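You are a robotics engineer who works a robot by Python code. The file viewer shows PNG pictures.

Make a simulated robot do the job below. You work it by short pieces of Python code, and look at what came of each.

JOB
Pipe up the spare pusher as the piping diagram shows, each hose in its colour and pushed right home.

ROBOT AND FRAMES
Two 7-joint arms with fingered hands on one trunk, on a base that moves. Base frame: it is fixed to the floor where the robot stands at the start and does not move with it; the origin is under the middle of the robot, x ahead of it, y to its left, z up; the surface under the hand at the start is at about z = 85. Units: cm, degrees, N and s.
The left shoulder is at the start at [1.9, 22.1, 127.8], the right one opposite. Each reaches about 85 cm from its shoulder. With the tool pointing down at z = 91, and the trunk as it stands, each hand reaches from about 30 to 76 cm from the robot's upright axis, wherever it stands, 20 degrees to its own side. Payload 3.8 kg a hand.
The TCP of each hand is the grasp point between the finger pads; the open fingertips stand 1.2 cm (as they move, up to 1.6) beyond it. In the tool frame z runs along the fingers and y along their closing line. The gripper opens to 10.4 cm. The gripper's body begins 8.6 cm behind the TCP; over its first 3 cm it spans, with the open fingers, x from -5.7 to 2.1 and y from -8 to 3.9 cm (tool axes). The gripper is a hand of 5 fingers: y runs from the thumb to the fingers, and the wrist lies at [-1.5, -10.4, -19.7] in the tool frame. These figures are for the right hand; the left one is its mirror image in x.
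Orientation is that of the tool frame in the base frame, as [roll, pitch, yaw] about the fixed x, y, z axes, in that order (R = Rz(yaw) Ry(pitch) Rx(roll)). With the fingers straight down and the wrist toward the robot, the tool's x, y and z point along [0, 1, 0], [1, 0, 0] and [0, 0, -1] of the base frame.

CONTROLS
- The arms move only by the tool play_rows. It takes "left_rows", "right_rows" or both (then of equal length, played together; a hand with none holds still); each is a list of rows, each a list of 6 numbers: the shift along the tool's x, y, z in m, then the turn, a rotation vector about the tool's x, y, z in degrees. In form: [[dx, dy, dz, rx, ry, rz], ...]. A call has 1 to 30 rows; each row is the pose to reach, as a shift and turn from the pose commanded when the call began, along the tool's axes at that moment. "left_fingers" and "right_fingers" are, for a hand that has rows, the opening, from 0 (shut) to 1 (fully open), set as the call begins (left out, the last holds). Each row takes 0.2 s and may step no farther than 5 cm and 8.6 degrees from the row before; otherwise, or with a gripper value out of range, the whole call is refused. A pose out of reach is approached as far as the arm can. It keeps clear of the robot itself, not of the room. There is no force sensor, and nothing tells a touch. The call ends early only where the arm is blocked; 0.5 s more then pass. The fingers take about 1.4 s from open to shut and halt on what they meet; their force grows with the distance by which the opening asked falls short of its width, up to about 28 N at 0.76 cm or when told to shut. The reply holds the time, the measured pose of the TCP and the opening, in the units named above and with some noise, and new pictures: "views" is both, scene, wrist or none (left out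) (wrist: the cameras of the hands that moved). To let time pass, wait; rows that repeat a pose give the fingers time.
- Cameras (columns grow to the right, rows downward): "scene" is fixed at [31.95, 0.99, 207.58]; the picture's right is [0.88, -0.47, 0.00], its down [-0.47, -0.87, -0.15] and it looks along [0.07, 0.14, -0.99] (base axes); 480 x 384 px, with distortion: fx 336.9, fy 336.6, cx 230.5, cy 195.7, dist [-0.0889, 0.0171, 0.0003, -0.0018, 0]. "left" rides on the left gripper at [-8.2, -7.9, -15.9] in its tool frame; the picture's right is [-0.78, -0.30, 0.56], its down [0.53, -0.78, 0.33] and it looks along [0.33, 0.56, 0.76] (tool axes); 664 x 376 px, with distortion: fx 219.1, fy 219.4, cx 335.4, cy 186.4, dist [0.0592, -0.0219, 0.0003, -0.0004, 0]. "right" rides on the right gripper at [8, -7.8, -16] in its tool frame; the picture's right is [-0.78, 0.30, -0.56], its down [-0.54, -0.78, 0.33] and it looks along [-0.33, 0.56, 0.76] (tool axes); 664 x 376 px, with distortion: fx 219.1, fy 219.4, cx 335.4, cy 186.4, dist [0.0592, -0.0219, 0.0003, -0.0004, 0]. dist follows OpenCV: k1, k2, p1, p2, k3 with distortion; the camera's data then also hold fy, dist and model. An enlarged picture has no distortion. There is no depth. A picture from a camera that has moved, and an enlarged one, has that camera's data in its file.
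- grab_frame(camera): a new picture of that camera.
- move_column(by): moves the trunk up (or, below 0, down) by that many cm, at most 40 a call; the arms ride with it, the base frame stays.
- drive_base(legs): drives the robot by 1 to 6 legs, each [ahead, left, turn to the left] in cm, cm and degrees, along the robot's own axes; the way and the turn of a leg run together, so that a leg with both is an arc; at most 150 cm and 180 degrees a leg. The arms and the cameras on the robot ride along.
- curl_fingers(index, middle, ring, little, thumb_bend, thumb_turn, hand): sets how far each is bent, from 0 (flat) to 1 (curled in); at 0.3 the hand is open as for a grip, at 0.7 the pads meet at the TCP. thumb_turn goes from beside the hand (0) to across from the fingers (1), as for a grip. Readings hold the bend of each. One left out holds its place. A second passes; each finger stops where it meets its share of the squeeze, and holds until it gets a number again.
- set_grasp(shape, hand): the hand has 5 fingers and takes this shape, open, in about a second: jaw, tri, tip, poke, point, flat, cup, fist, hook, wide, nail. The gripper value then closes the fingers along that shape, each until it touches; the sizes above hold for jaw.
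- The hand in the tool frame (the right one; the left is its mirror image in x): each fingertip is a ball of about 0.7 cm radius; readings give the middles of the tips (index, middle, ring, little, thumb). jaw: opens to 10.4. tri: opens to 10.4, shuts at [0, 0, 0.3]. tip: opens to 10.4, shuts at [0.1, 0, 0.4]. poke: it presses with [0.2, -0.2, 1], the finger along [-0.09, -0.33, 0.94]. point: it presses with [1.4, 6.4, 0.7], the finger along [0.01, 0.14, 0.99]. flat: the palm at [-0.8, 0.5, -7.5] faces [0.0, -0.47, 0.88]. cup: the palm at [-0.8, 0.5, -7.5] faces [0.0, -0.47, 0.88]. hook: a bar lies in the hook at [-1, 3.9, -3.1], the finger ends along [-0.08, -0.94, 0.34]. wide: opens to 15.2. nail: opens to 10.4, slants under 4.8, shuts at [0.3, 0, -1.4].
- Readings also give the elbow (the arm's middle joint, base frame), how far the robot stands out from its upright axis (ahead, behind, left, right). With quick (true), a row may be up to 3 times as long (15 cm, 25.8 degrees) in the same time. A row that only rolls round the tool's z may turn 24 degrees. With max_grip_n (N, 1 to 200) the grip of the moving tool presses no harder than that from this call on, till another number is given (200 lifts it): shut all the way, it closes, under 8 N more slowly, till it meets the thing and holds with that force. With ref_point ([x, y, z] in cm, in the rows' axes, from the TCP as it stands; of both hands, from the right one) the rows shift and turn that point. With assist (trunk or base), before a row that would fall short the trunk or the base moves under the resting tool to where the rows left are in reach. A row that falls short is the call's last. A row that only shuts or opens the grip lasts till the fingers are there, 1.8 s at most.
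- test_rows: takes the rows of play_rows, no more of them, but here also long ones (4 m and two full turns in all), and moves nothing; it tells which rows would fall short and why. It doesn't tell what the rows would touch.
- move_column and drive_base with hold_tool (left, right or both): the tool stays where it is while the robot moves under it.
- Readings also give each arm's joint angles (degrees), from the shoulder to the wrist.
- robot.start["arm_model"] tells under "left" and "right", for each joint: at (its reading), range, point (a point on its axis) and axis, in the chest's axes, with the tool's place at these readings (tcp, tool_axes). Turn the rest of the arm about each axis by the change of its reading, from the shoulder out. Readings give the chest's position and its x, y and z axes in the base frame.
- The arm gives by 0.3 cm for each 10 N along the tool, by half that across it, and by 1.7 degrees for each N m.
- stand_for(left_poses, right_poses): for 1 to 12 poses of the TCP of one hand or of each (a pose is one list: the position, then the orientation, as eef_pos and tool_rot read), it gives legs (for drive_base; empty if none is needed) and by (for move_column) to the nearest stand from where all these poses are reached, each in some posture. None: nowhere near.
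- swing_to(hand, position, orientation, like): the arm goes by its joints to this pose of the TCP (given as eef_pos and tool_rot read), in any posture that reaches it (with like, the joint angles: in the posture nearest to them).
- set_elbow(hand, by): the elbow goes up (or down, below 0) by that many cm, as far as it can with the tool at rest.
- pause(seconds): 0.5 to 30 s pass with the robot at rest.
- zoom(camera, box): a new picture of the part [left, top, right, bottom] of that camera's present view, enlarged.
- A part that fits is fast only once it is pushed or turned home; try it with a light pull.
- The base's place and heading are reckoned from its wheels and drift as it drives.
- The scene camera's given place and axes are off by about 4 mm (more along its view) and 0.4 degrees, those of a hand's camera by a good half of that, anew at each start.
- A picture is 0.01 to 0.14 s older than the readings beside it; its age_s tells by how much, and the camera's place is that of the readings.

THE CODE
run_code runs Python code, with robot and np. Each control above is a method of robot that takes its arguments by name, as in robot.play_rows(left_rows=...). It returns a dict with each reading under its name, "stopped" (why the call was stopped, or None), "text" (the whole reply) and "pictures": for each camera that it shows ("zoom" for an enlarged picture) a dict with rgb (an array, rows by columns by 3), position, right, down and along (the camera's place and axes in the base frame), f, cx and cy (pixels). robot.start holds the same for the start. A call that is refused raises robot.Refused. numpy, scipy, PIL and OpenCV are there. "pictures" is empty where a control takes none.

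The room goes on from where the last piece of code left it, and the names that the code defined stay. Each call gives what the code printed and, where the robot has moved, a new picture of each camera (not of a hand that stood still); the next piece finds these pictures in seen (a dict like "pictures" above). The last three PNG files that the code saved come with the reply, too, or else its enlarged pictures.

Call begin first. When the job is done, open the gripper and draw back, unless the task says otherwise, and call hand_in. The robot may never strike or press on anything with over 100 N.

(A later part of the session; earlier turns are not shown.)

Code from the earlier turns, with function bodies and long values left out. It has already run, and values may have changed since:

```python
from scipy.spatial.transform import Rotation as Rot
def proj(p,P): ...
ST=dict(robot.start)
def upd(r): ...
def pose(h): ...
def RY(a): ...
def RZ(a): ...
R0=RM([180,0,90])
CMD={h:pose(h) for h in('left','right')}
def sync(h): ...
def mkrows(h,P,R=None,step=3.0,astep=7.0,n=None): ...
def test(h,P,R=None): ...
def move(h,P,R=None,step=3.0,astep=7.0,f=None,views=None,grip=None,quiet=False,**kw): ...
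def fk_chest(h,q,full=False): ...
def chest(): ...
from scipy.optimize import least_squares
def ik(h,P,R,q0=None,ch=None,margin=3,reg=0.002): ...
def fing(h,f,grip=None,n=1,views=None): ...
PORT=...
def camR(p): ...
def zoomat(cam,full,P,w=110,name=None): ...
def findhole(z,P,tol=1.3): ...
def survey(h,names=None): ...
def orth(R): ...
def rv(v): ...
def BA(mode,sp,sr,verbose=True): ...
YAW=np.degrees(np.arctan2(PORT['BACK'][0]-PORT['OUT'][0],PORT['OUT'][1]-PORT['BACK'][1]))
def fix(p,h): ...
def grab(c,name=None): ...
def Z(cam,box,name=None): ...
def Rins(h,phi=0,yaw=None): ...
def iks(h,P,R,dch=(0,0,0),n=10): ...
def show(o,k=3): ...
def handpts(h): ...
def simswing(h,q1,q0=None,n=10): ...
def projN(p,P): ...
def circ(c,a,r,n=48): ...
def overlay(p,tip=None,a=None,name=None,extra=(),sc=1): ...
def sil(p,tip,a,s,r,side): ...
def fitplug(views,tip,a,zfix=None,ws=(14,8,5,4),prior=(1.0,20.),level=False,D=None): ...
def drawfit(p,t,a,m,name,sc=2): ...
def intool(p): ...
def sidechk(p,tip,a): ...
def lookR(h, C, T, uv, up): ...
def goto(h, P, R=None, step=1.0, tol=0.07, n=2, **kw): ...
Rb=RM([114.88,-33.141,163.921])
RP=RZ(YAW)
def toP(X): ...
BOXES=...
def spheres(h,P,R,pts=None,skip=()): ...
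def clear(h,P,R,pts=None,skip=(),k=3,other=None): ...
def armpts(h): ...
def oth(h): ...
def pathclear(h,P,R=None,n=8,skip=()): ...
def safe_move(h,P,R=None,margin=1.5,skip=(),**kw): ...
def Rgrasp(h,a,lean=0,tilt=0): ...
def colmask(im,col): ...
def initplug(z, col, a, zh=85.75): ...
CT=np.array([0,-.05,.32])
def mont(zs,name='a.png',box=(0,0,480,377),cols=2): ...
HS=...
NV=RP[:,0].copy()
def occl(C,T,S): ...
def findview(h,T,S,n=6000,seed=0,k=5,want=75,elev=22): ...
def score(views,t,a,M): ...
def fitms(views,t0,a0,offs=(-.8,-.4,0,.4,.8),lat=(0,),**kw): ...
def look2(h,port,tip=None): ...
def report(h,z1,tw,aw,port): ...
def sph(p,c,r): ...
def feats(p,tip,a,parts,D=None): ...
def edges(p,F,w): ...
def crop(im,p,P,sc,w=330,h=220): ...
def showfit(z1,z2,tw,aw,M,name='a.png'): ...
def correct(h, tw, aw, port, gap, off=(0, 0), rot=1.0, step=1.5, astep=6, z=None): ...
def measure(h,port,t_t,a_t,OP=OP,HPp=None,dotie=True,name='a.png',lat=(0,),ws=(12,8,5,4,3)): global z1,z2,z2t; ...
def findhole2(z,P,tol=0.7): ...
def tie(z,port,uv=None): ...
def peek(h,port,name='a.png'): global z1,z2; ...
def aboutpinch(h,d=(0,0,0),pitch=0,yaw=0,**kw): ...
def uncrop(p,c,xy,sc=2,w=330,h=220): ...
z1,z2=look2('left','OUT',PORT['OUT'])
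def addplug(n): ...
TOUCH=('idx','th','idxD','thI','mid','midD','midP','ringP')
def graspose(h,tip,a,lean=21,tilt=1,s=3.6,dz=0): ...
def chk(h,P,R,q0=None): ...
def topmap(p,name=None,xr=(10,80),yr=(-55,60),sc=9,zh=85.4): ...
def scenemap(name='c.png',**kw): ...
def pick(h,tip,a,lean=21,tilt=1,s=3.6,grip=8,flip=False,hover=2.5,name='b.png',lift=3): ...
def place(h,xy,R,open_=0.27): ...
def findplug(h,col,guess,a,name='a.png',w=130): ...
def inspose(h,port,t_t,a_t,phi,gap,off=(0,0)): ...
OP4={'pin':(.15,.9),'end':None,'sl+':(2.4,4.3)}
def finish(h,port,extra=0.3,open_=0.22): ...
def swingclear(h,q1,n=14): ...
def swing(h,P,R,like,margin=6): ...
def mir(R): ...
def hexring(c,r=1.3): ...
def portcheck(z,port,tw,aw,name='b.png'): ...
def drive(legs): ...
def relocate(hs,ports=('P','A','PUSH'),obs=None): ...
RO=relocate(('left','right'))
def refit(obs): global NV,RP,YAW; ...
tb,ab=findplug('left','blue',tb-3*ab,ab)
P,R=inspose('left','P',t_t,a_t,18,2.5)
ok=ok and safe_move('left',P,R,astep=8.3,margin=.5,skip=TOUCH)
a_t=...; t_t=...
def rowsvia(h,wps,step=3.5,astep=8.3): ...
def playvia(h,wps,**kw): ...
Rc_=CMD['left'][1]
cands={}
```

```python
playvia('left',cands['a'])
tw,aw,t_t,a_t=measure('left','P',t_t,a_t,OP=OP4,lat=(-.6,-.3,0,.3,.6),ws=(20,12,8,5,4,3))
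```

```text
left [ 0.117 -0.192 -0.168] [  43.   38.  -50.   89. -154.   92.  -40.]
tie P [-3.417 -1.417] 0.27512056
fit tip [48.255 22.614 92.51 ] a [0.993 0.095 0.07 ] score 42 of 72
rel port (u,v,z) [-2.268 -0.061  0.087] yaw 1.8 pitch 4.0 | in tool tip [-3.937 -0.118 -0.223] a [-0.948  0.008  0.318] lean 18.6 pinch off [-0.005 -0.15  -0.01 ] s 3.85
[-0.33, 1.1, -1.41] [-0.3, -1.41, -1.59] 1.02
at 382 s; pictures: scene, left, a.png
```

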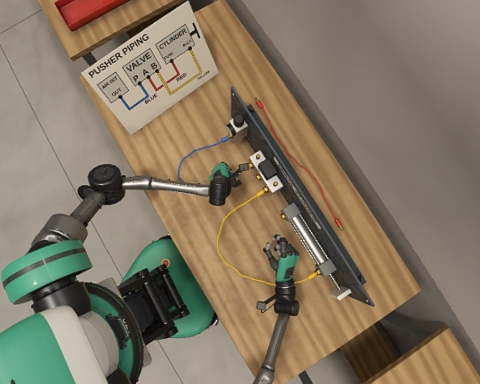

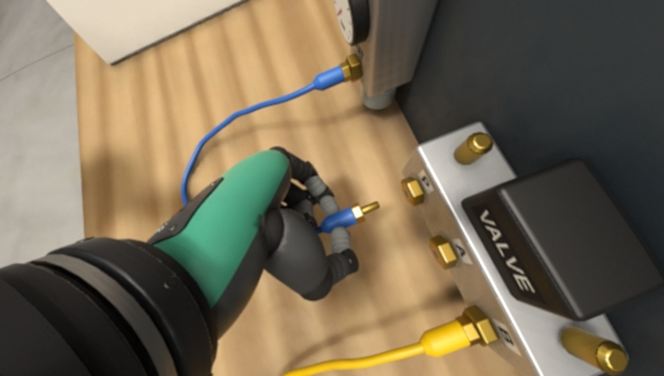

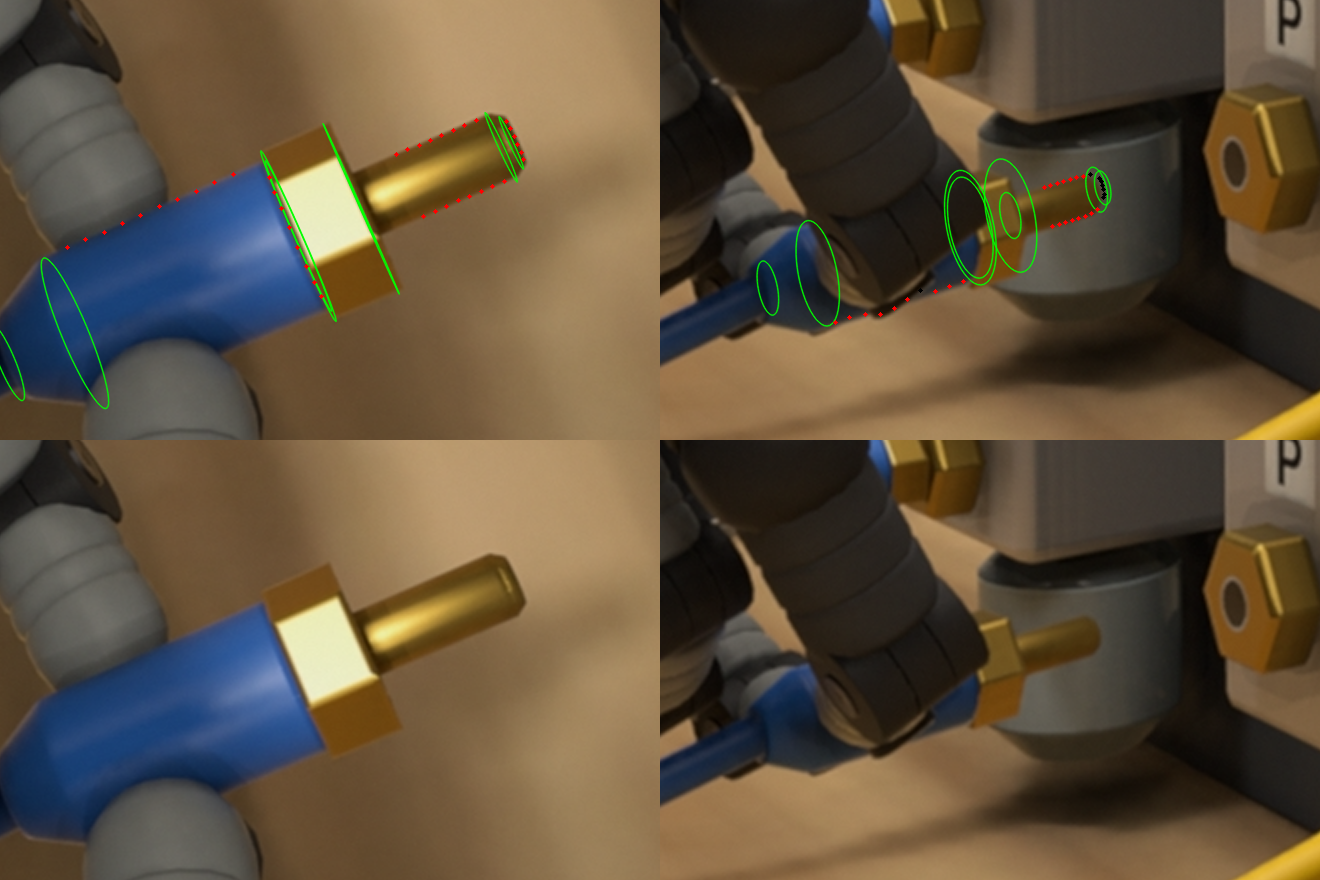

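```python
P,R=correct('left',tw,aw,'P',0.5,(0,-.03))
move('left',P,R,step=1.2,astep=5)
tw,aw,t_t,a_t=measure('left','P',t_t,a_t,OP=OP4,lat=(-.15,0,.15))
portcheck(z1,'P',tw,aw)
```

```text
left at [46.17 22.28 90.92] err [-0.035 -0.098 -0.254] rot err [-0.355  0.189 -0.085] w 1.02 J [  49.   37.  -54.   82. -148.   91.  -45.]
tie P [-3.211 -1.611] 0.27997562
fit tip [49.908 22.814 92.339] a [ 0.998  0.058 -0.016] score 53 of 72
rel port (u,v,z) [-0.605  0.035 -0.084] yaw -0.3 pitch -0.9 | in tool tip [-3.937 -0.14  -0.219] a [-0.943  0.008  0.332] lean 19.4 pinch off [-0.021 -0.17  -0.057] s 3.85
[-0.33, 1.1, -1.41] [-0.3, -1.41, -1.59] 1.02
at 383 s; pictures: scene, left, a.png, b.png
```

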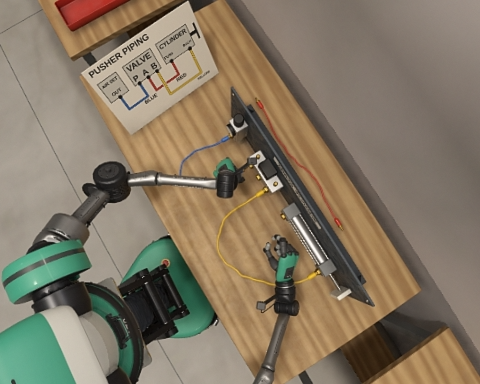

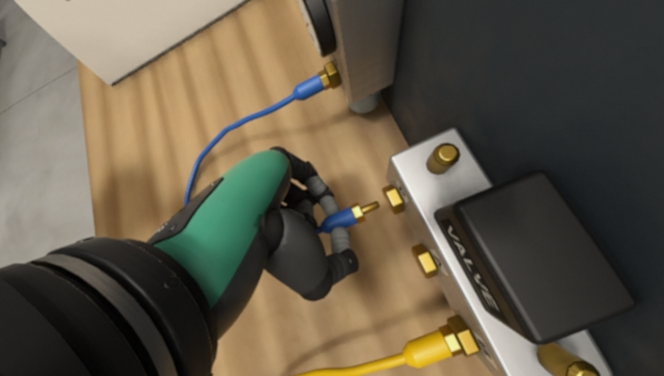

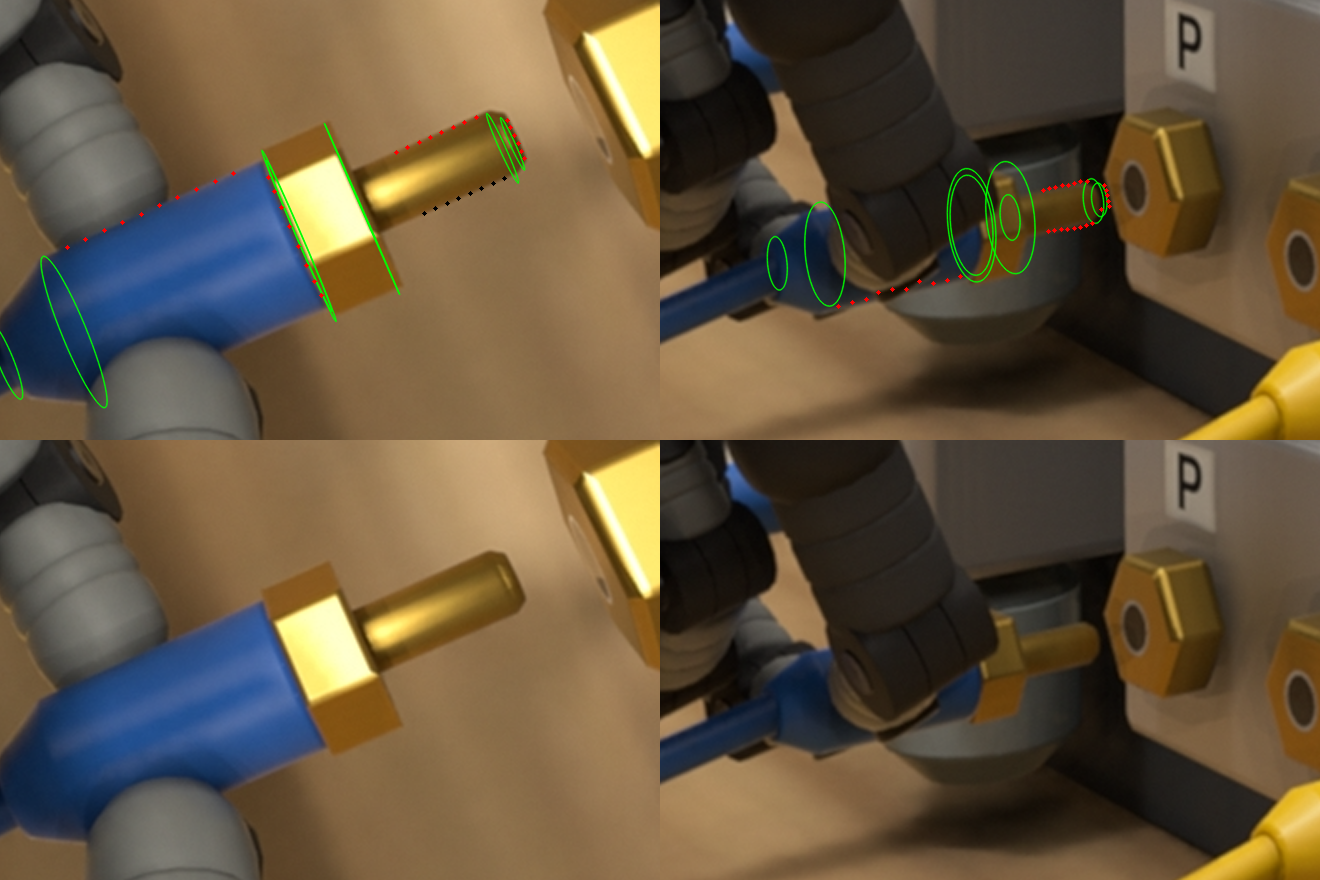

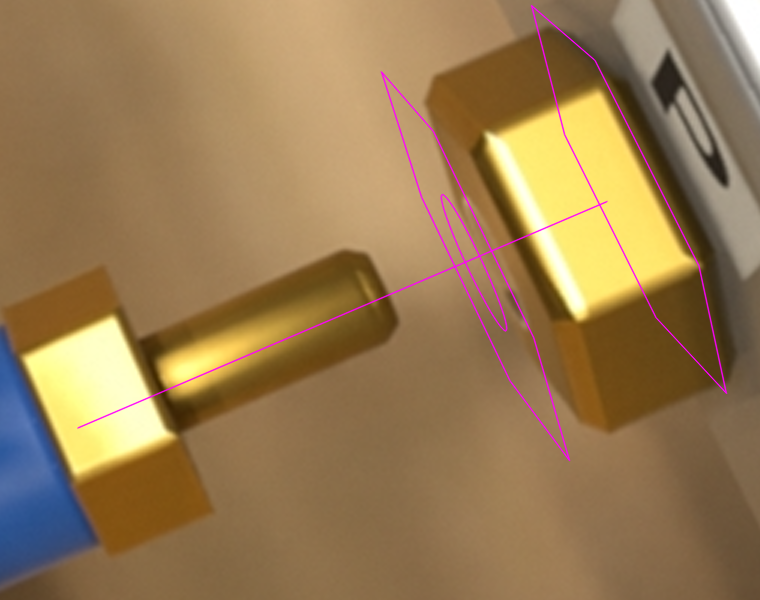

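```python
aboutpinch('left',(0.4,-.09,0.1),step=.4)
aboutpinch('left',(0.85,0,0.0),step=.3)
peek('left','P')
```

```text
left at [46.54 22.23 91.06] err [-0.07  -0.084 -0.214] rot err [-0.262  0.203  0.146] w 1.02 J [  50.   36.  -54.   81. -148.   91.  -45.]
left at [47.12 22.31 91.11] err [-0.338 -0.057 -0.164] rot err [0.131 0.165 0.168] w 1.05 J [  52.   36.  -56.   78. -147.   90.  -46.]
pinch rel port [-3.597  0.195  0.105] meas-cmd [-0.326 -0.001 -0.128] [-0.33, 1.1, -1.41] [-0.25, -1.24, -1.59] 1.05
at 385 s; pictures: scene, left, a.png
```

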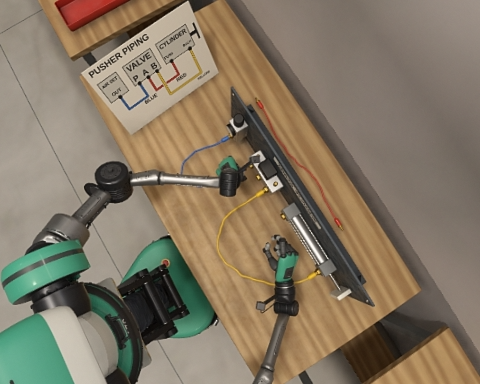

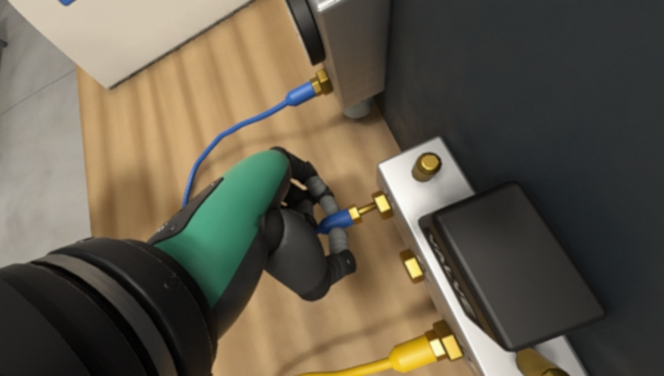

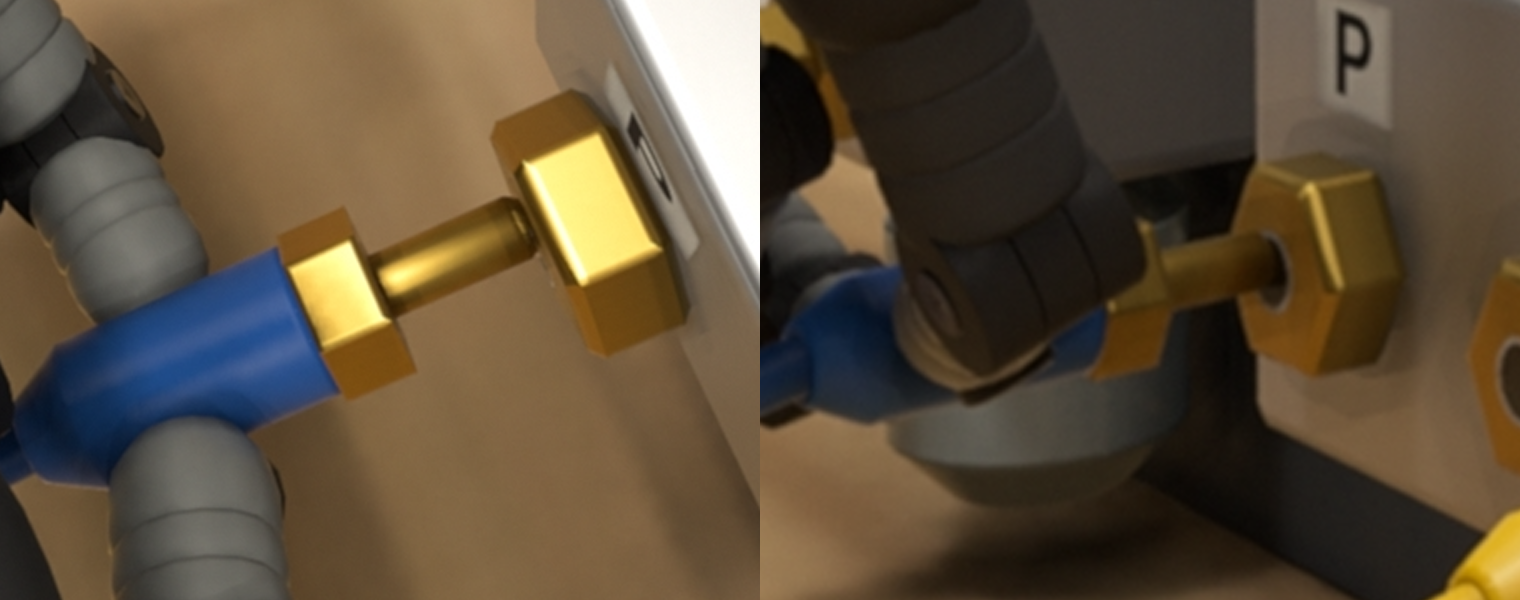

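```python
aboutpinch('left',(-0.1,-.17,-0.17),step=.1)
peek('left','P')
```

```text
left at [47.32 22.03 91.01] err [-0.049 -0.161 -0.094] rot err [-0.057  0.135  0.107] w 0.99 J [  52.   36.  -56.   78. -148.   90.  -45.]
pinch rel port [-3.363  0.13   0.043] meas-cmd [ 0.007  0.104 -0.019] [-0.33, 1.1, -1.41] [-0.28, -1.3, -1.63] 0.99
at 386 s; pictures: scene, a.png
```

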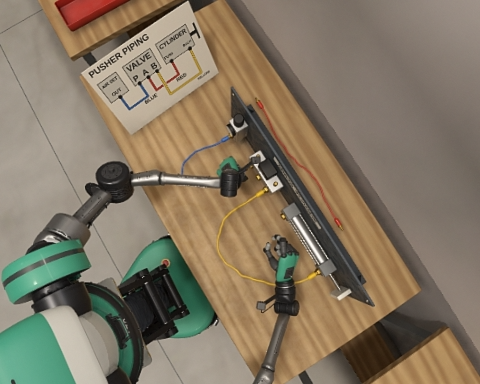

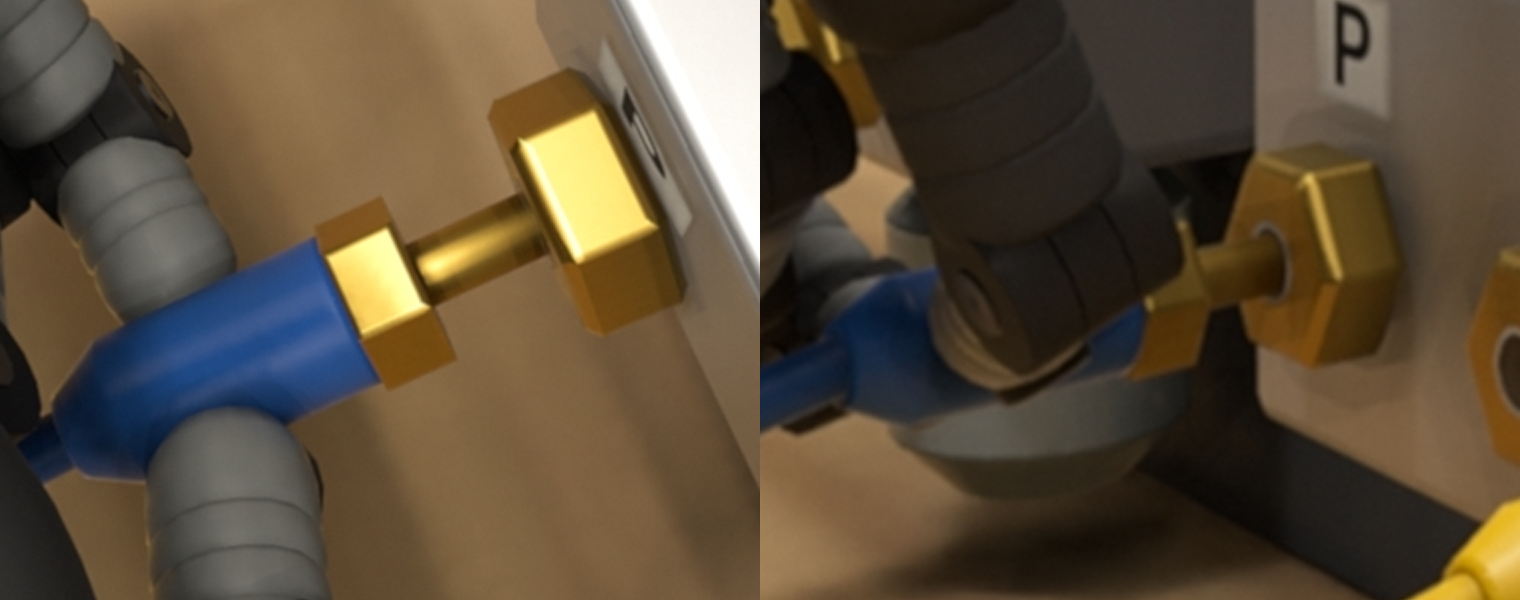

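```python
aboutpinch('left',(0.3,0,0.03),step=.3)
fing('left',0.0,grip=200,n=1)
aboutpinch('left',(1.2,-.03,0.15),step=.22)
peek('left','P')
```

```text
left at [47.53 22.13 91.09] err [-0.138 -0.08  -0.044] rot err [-0.057  0.135  0.107] w 1.0 J [  52.   35.  -56.   77. -148.   90.  -46.]
left w 0.83 bend [0.75, 1.0, 1.0, 1.0, 0.5, 1.0] tips [[-0.28, 0.99, -1.42], [0.84, -0.25, -5.82], [2.47, -0.48, -6.44], [3.73, -0.54, -6.98], [-0.28, -1.3, -1.63]]
left at [48.17 22.23 91.22] err [-0.698 -0.026 -0.064] rot err [-0.074  0.234  0.307] w 0.84 J [  53.   34.  -56.   74. -147.   89.  -46.]
pinch rel port [-2.491  0.132  0.131] meas-cmd [-0.624  0.141 -0.114] [-0.28, 0.99, -1.42] [-0.16, -1.28, -1.61] 0.84
at 389 s; pictures: scene, left, a.png
```

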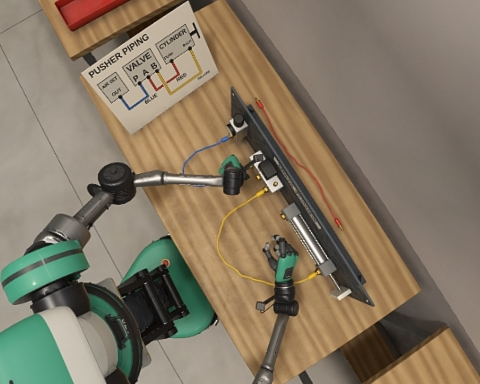

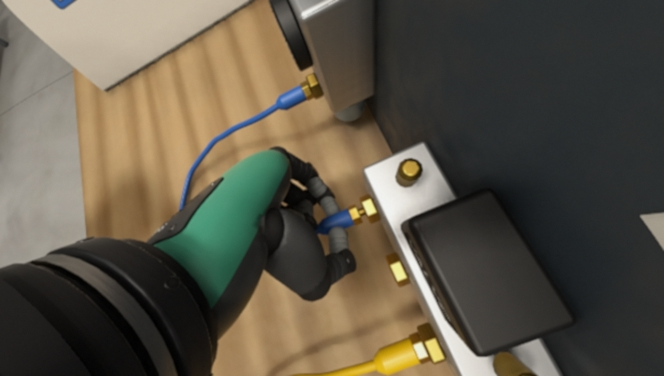

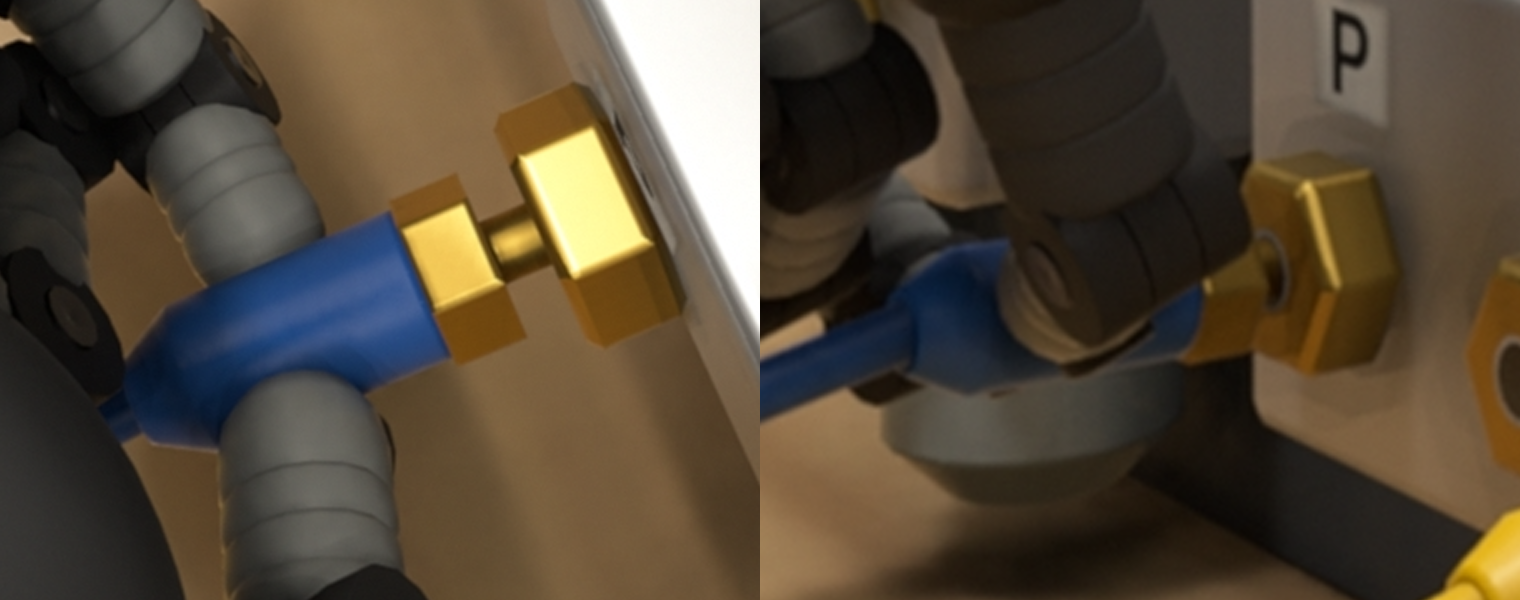

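```python
aboutpinch('left',(0.7,-.05,0.0),step=.17)
peek('left','P')
```

```text
left at [48.73 22.23 91.2 ] err [-0.84  -0.02  -0.084] rot err [-0.074  0.234  0.307] w 0.88 J [  54.   33.  -57.   72. -148.   88.  -47.]
pinch rel port [-1.863 -0.031 -0.053] meas-cmd [-0.691  0.026 -0.296] [-0.28, 0.99, -1.42] [-0.01, -1.32, -1.61] 0.88
at 391 s; pictures: scene, left, a.png
```

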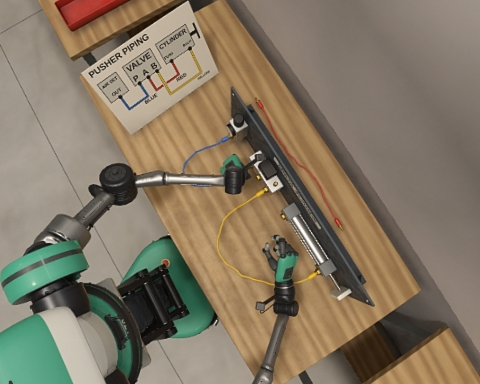

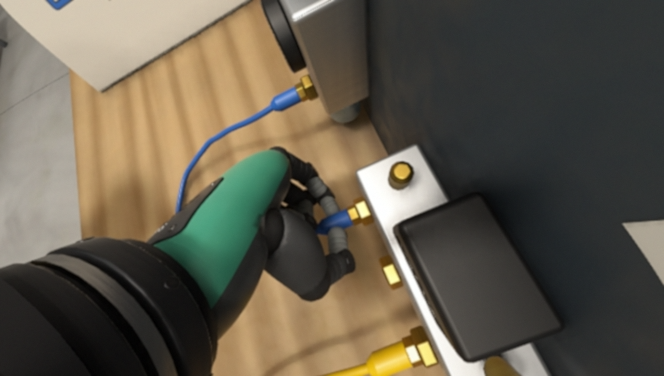

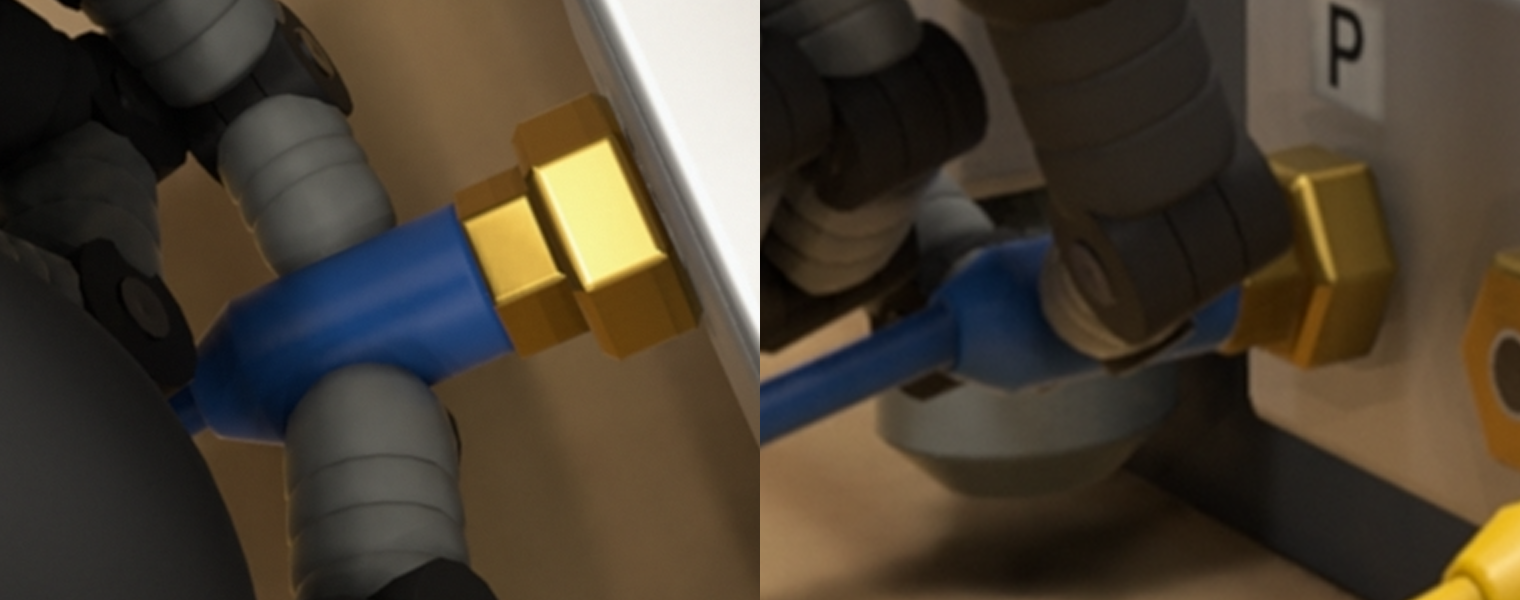

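```python
finish('left','P',extra=0.22)
aboutpinch('left',(-.6,-.8,2.6),step=1)
aboutpinch('left',(-1.0,0,2),step=1.5)
addplug('P');peek('left','P')
```

```text
left at [48.8  22.32 91.16] err [-0.989  0.056 -0.124] rot err [0.098 0.363 0.467] w 0.85 J [  54.   32.  -57.   72. -148.   88.  -47.]
pinch rel port [-1.883  0.022  0.06 ] meas-cmd [-0.936  0.08  -0.185] [-0.27, 1.12, -1.39] [0.03, -1.13, -1.72] 0.85
left at [48.51 22.18 91.21] err [ 0.202  0.01  -0.012] rot err [0.037 0.15  0.037] w 0.79 J [  53.   34.  -57.   75. -147.   89.  -46.]
pinch rel port [-2.238 -0.03   0.068] meas-cmd [ 0.197  0.024 -0.112] [-0.43, 1.01, -1.42] [-0.32, -1.28, -1.61] 0.79
left w 2.36 bend [0.72, 0.93, 0.96, 0.97, 0.5, 1.0] tips [[-0.17, 1.85, -1.48], [0.89, -0.39, -4.86], [2.54, -0.6, -5.63], [3.62, -0.8, -6.35], [-0.14, -1.97, -1.51]]
left at [48.02 21.42 93.89] err [-0.039  0.067  0.068] rot err [0.037 0.15  0.037] w 2.31 J [  55.   35.  -56.   79. -146.   93.  -46.]
left at [46.96 21.2  95.85] err [-0.101 -0.09   0.028] rot err [0.037 0.15  0.037] w 2.31 J [  56.   38.  -58.   83. -143.   96.  -44.]
pinch rel port [-3.745 -0.859  4.71 ] meas-cmd [-0.01  -0.006 -0.07 ] [-0.17, 1.85, -1.48] [-0.19, -1.87, -1.49] 2.31
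at 398 s; pictures: scene, left, c.png, b.png, a.png
```

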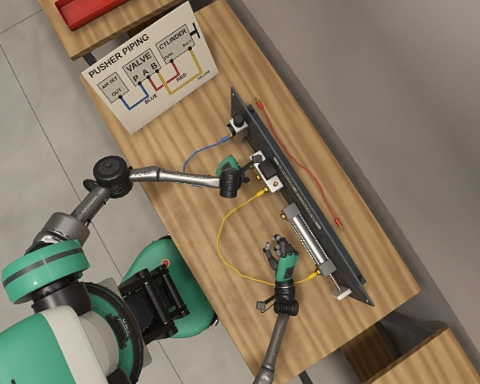

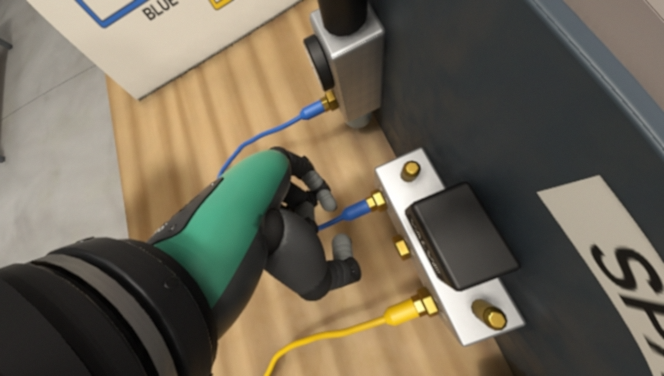

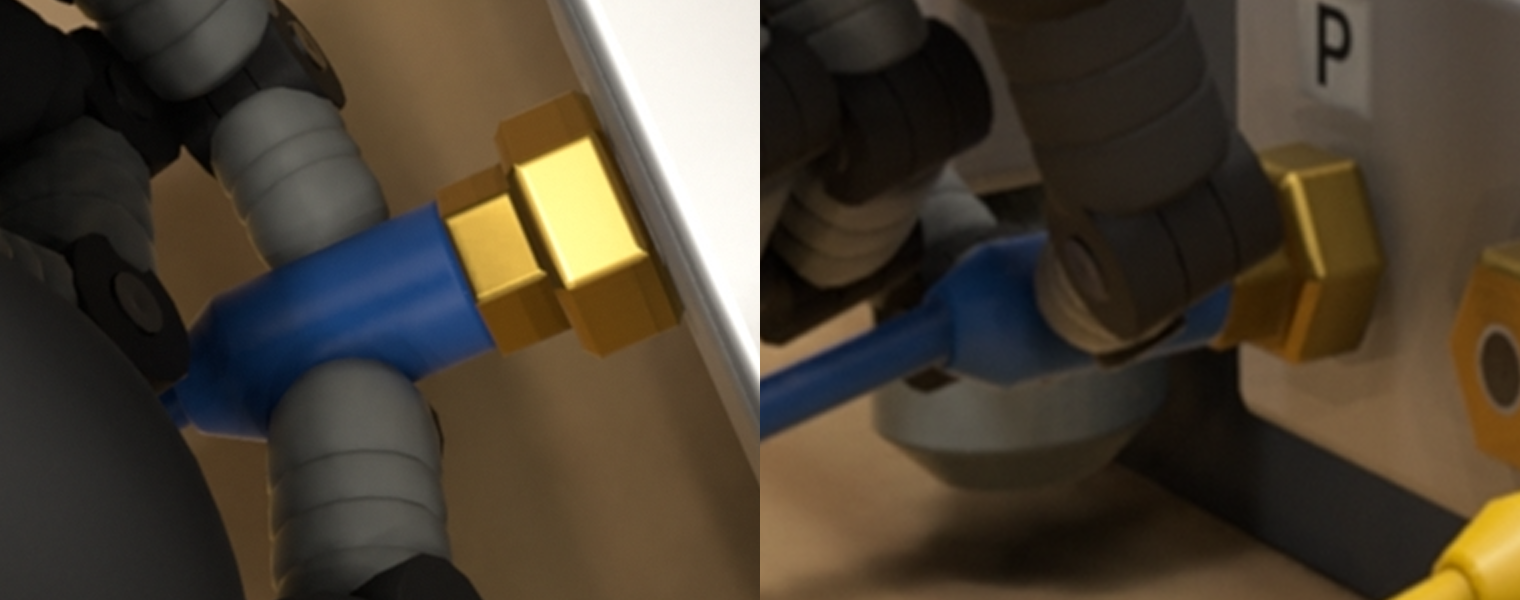

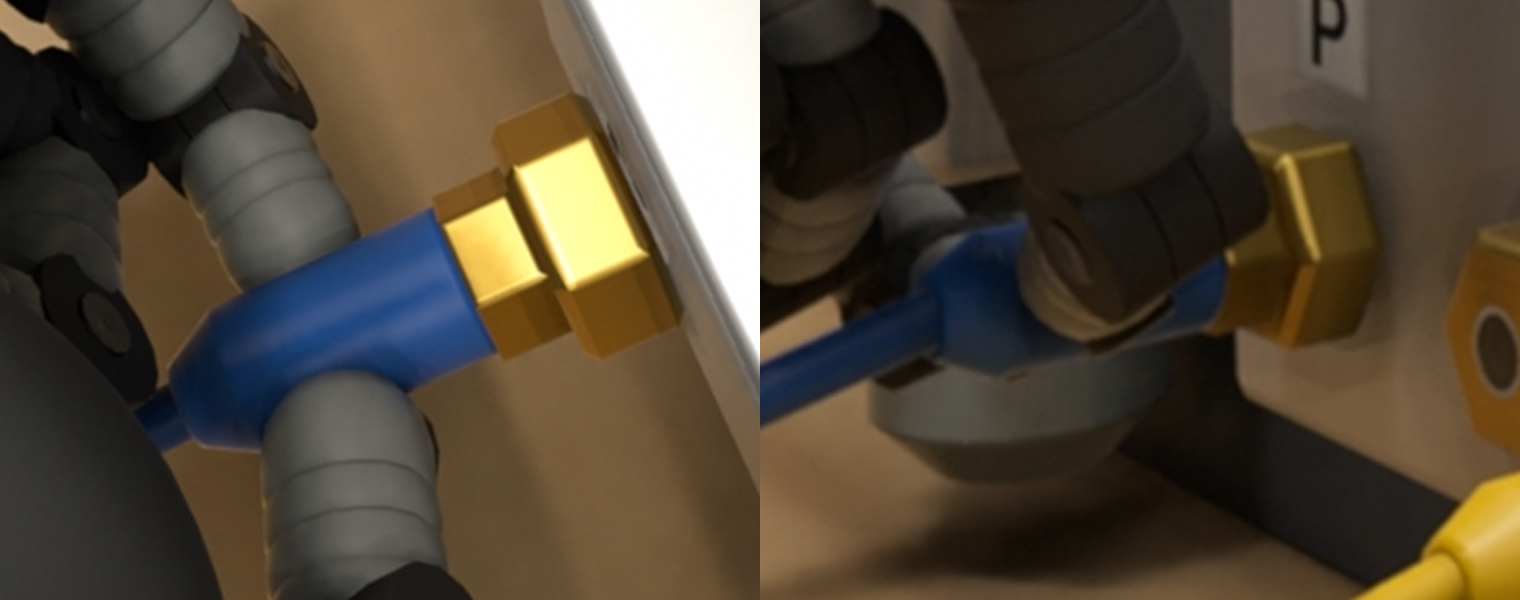

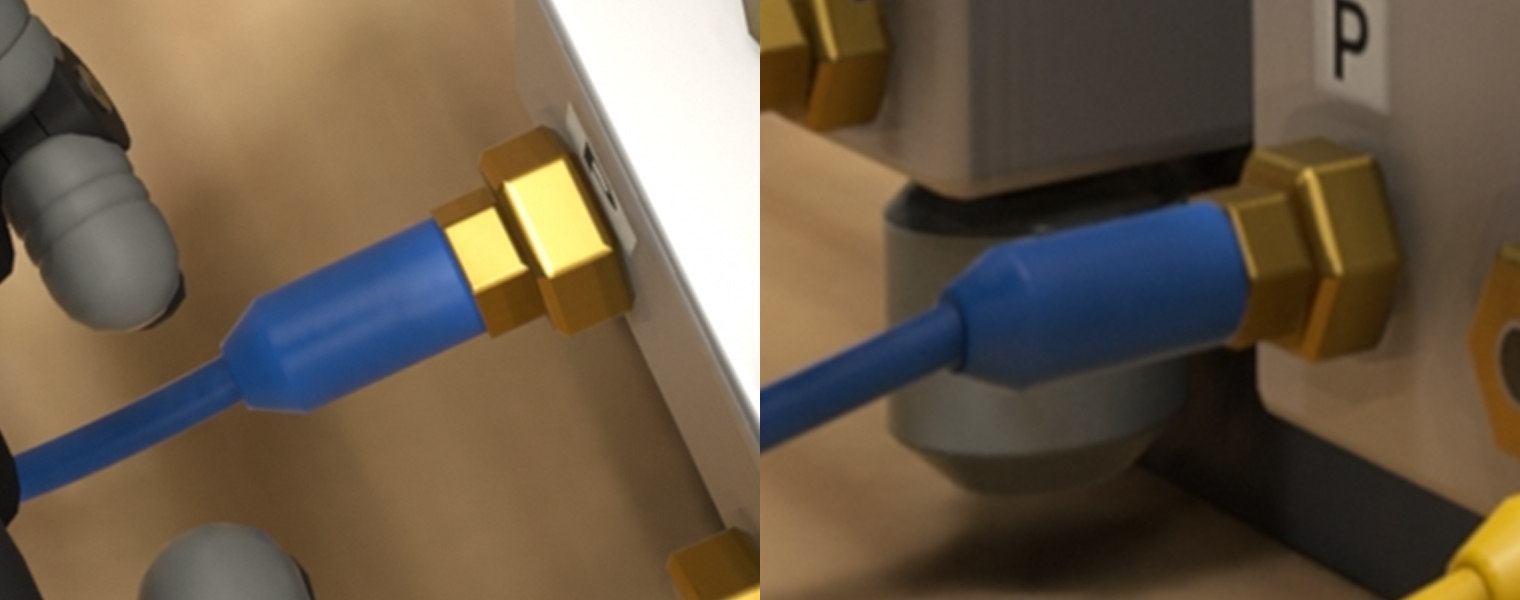

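```python
safe_move('left',[36,22,104],Rgrasp('left',[1,0,0],10,-15))
safe_move('right',[34,-18,108],RZ(35)@RY(-20)@R0)
safe_move('right',[26,-28,116],RY(-10)@R0)
safe_move('left',[20,34,106],R0)
grab('left','a.png');scenemap('b.png');print(ST['stands out'])
```

```text
left at [ 36.16  21.82 103.92] err [ 0.16 -0.18 -0.08] rot err [ 0.219 -0.034  0.024] w 2.31 J [  67.   54.  -66.  109. -124.  109.  -40.]
right at [ 33.97 -18.34 108.03] err [-0.03 -0.34  0.03] rot err [ 0.172 -0.246  0.   ] w 2.27 J [ 111.   75. -120.  131. -132.   28. -134.]
SKIP [26, -28, 116] right hand would fall short: row 4, 5 (row 4: joint 4 at its end (1 is at the shoulder); short by 3.2 cm and 7.0 degrees; the last pose is in reach with the trunk moved by -10.0 cm; with assist the robot looks for a place from which the rows are in reach)
right fingertips at the last pose, as now bent (base frame): [[27.4, -27.7
left at [ 19.9   34.08 106.08] err [-0.1   0.08  0.08] rot err [-0.   0.  -0.3] w 2.31 J [  62.  123.  -73.  142. -106.   39. -148.]
[49.3, 36.9, 54.8, 56.8]
at 405 s; pictures: scene, right, left, a.png, b.png
```

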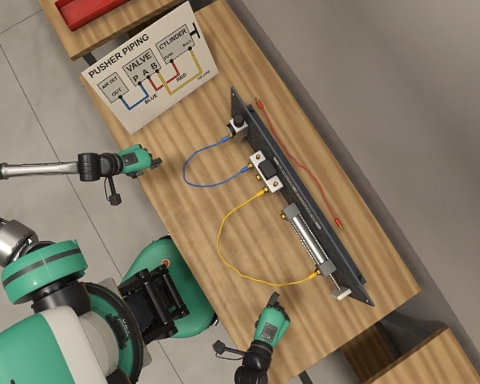

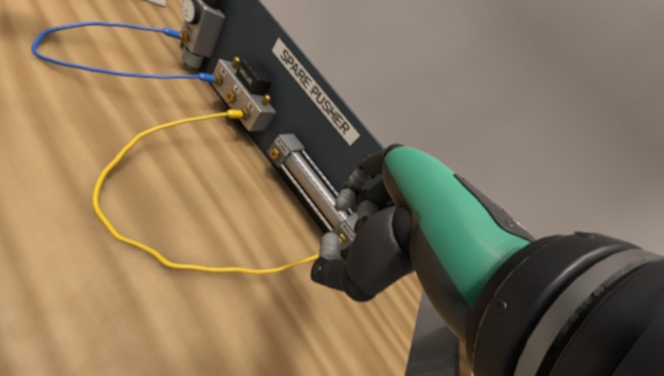

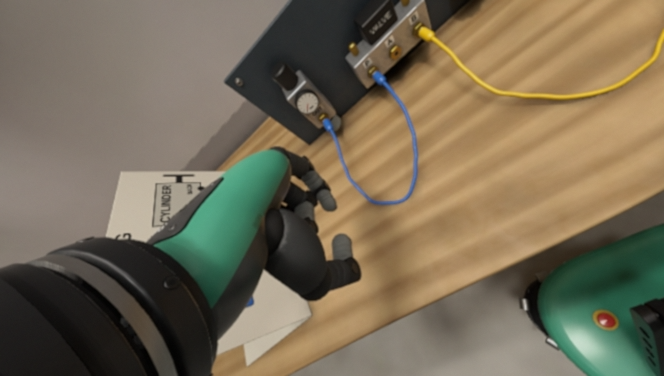

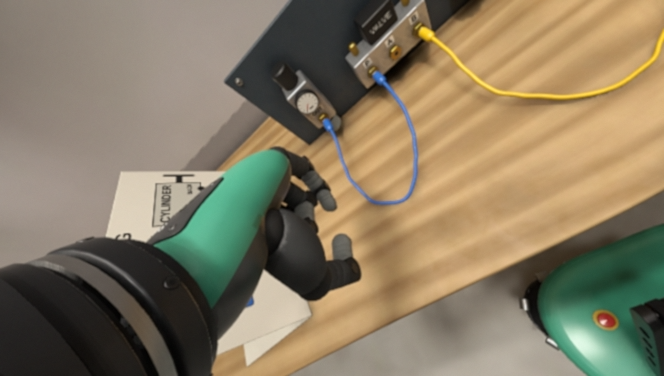

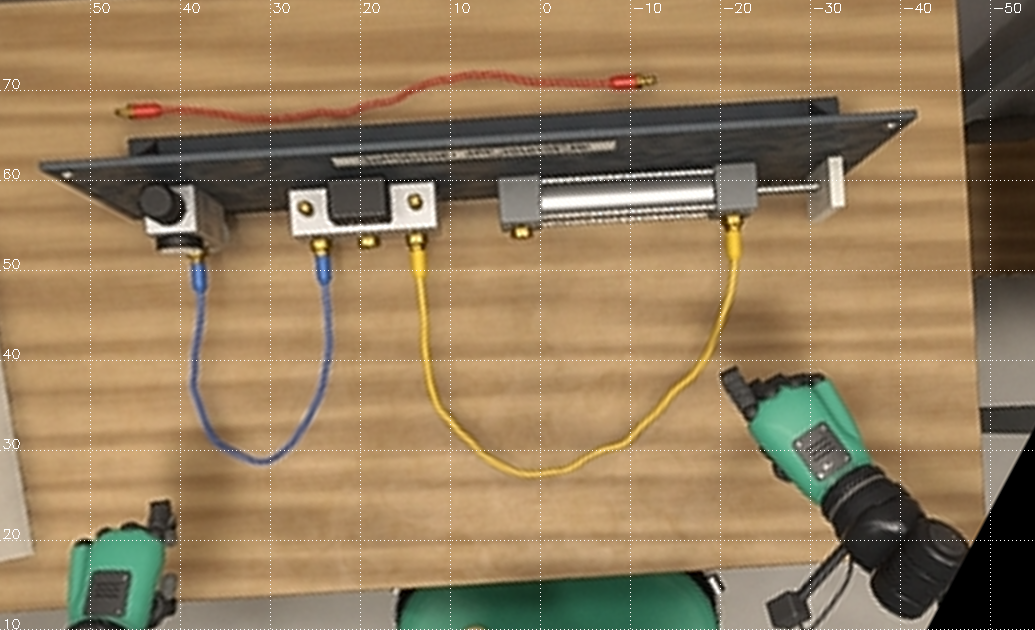

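```python
HS_NAIL=list(HS)
HS_TIP=[(.05,1.4,.38,.7),(-.9,.6,-3.6,.85),(.05,-1.45,.25,.7),(.3,2.2,-1.0,.85),(-.9,3.3,-3.3,1.15),(.8,3.6,-2.9,1.15),(.5,2.9,-2,.85),(-2.8,2.6,-3.6,1.1),(-4.3,1.5,-4.5,1.1),(1.1,3,-7.5,1.35),(-1.5,3,-7.5,1.35),(-4.6,2,-8.5,1.3),(.05,-2.45,-1.4,.9),(0,-3.5,-4.7,1.4),(0,-3.8,-8,1.9)]+HS[15:]
for i,(u,z) in enumerate(((9,100),(11,96),(13,92),(15,88))): BOXES['gus%d'%i]=([7,23.5,85],[u,25.5,z])
tr=np.array([67.7,47.0,85.75]);ar=np.array([-.05,1,0.]);c,Rc=chest();bx=np.array(ST['robot x, y, heading'][:2])
HS=HS_TIP
for lean in(25,35):
  R=Rgrasp('left',-ar,lean,-3);P=tr-3*ar+[0,0,.2]-R@CT
  for b in([0,25,0],[0,25,-10],[2,25,-10],[2,15,-10],[2,32,-10],[2,25,-16]):
    q,e,pts=ik('left',P,R,[70,30,-100,50,-130,20,-120],(c+np.r_[np.array(b[:2])-bx,b[2]],Rc))
    print(lean,b,q.round(),round(e,1),'elbow',pts[3].round(),[x for x in clear('left',P,R,pts,k=6) if x[2]!='table'][:4])
HS=HS_NAIL
```

```text
25 [0, 25, 0] [  63.   25.  -73.   37.  -90.   33. -169.] 0.1 elbow [ 27.  57. 115.] [(0.4, 'thI', 'gus3'), (0.7, 'thI', 'foot'), (1.6, 'thM', 'gus2'), (2.0, 'cam', 'panel')]
25 [0, 25, -10] [  73.   36.  -81.   56.  -94.   40. -152.] 0.0 elbow [ 27.  62. 110.] [(0.4, 'thI', 'gus3'), (0.7, 'thI', 'foot'), (1.6, 'thM', 'gus2'), (2.0, 'cam', 'panel')]
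25 [2, 25, -10] [  74.   41.  -85.   64.  -96.   38. -146.] 0.0 elbow [ 27.  64. 111.] [(0.4, 'thI', 'gus3'), (0.7, 'thI', 'foot'), (0.8, 'elbow', 'board'), (1.6, 'thM', 'gus2')]
25 [2, 15, -10] [  69.   45.  -73.   56.  -85.   43. -168.] 0.0 elbow [ 26.  56. 110.] [(0.4, 'thI', 'gus3'), (0.7, 'thI', 'foot'), (1.6, 'thM', 'gus2'), (2.0, 'cam', 'panel')]
25 [2, 32, -10] [  77.   34.  -89.   66. -103.   37. -133.] 0.0 elbow [ 29.  68. 111.] [(-2.4, 'elbow', 'board'), (0.4, 'thI', 'gus3'), (0.7, 'thI', 'foot'), (1.6, 'thM', 'gus2')]
25 [2, 25, -16] [  80.   43.  -84.   69.  -95.   44. -143.] 0.0 elbow [ 27.  65. 107.] [(-1.7, 'elbow', 'board'), (0.4, 'thI', 'gus3'), (0.7, 'thI', 'foot'), (1.6, 'thM', 'gus2')]
35 [0, 25, 0] [  56.   28.  -62.   43.  -90.   33. -169.] 1.9 elbow [ 25.  59. 113.] [(0.5, 'thI', 'gus3'), (0.6, 'thI', 'foot'), (2.1, 'thM', 'gus2'), (2.1, 'cam', 'panel')]
35 [0, 25, -10] [  66.   36.  -70.   53.  -85.   39. -163.] 0.0 elbow [ 26.  62. 108.] [(0.5, 'thI', 'gus3'), (0.6, 'thI', 'foot'), (1.0, 'elbow', 'board'), (2.1, 'thM', 'gus2')]
35 [2, 25, -10] [  66.   41.  -73.   62.  -86.   37. -157.] 0.0 elbow [ 26.  64. 108.] [(-0.7, 'elbow', 'board'), (0.5, 'thI', 'gus3'), (0.6, 'thI', 'foot'), (2.1, 'thM', 'gus2')]
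35 [2, 15, -10] [  56.   43.  -51.   57.  -90.   47. -169.] 1.4 elbow [ 24.  56. 106.] [(0.5, 'thI', 'gus3'), (0.6, 'thI', 'foot'), (2.1, 'thM', 'gus2'), (2.1, 'cam', 'panel')]
35 [2, 32, -10] [  70.   36.  -82.   64.  -94.   33. -142.] 0.0 elbow [ 28.  69. 109.] [(-4.4, 'elbow', 'board'), (0.5, 'thI', 'gus3'), (0.6, 'thI', 'foot'), (2.1, 'thM', 'gus2')]
35 [2, 25, -16] [  73.   45.  -76.   67.  -87.   41. -151.] 0.0 elbow [ 26.  66. 105.] [(-3.4, 'elbow', 'board'), (0.5, 'thI', 'gus3'), (0.6, 'thI', 'foot'), (2.1, 'thM', 'gus2')]
at 405 s; pictures: none, as the robot has not moved
```

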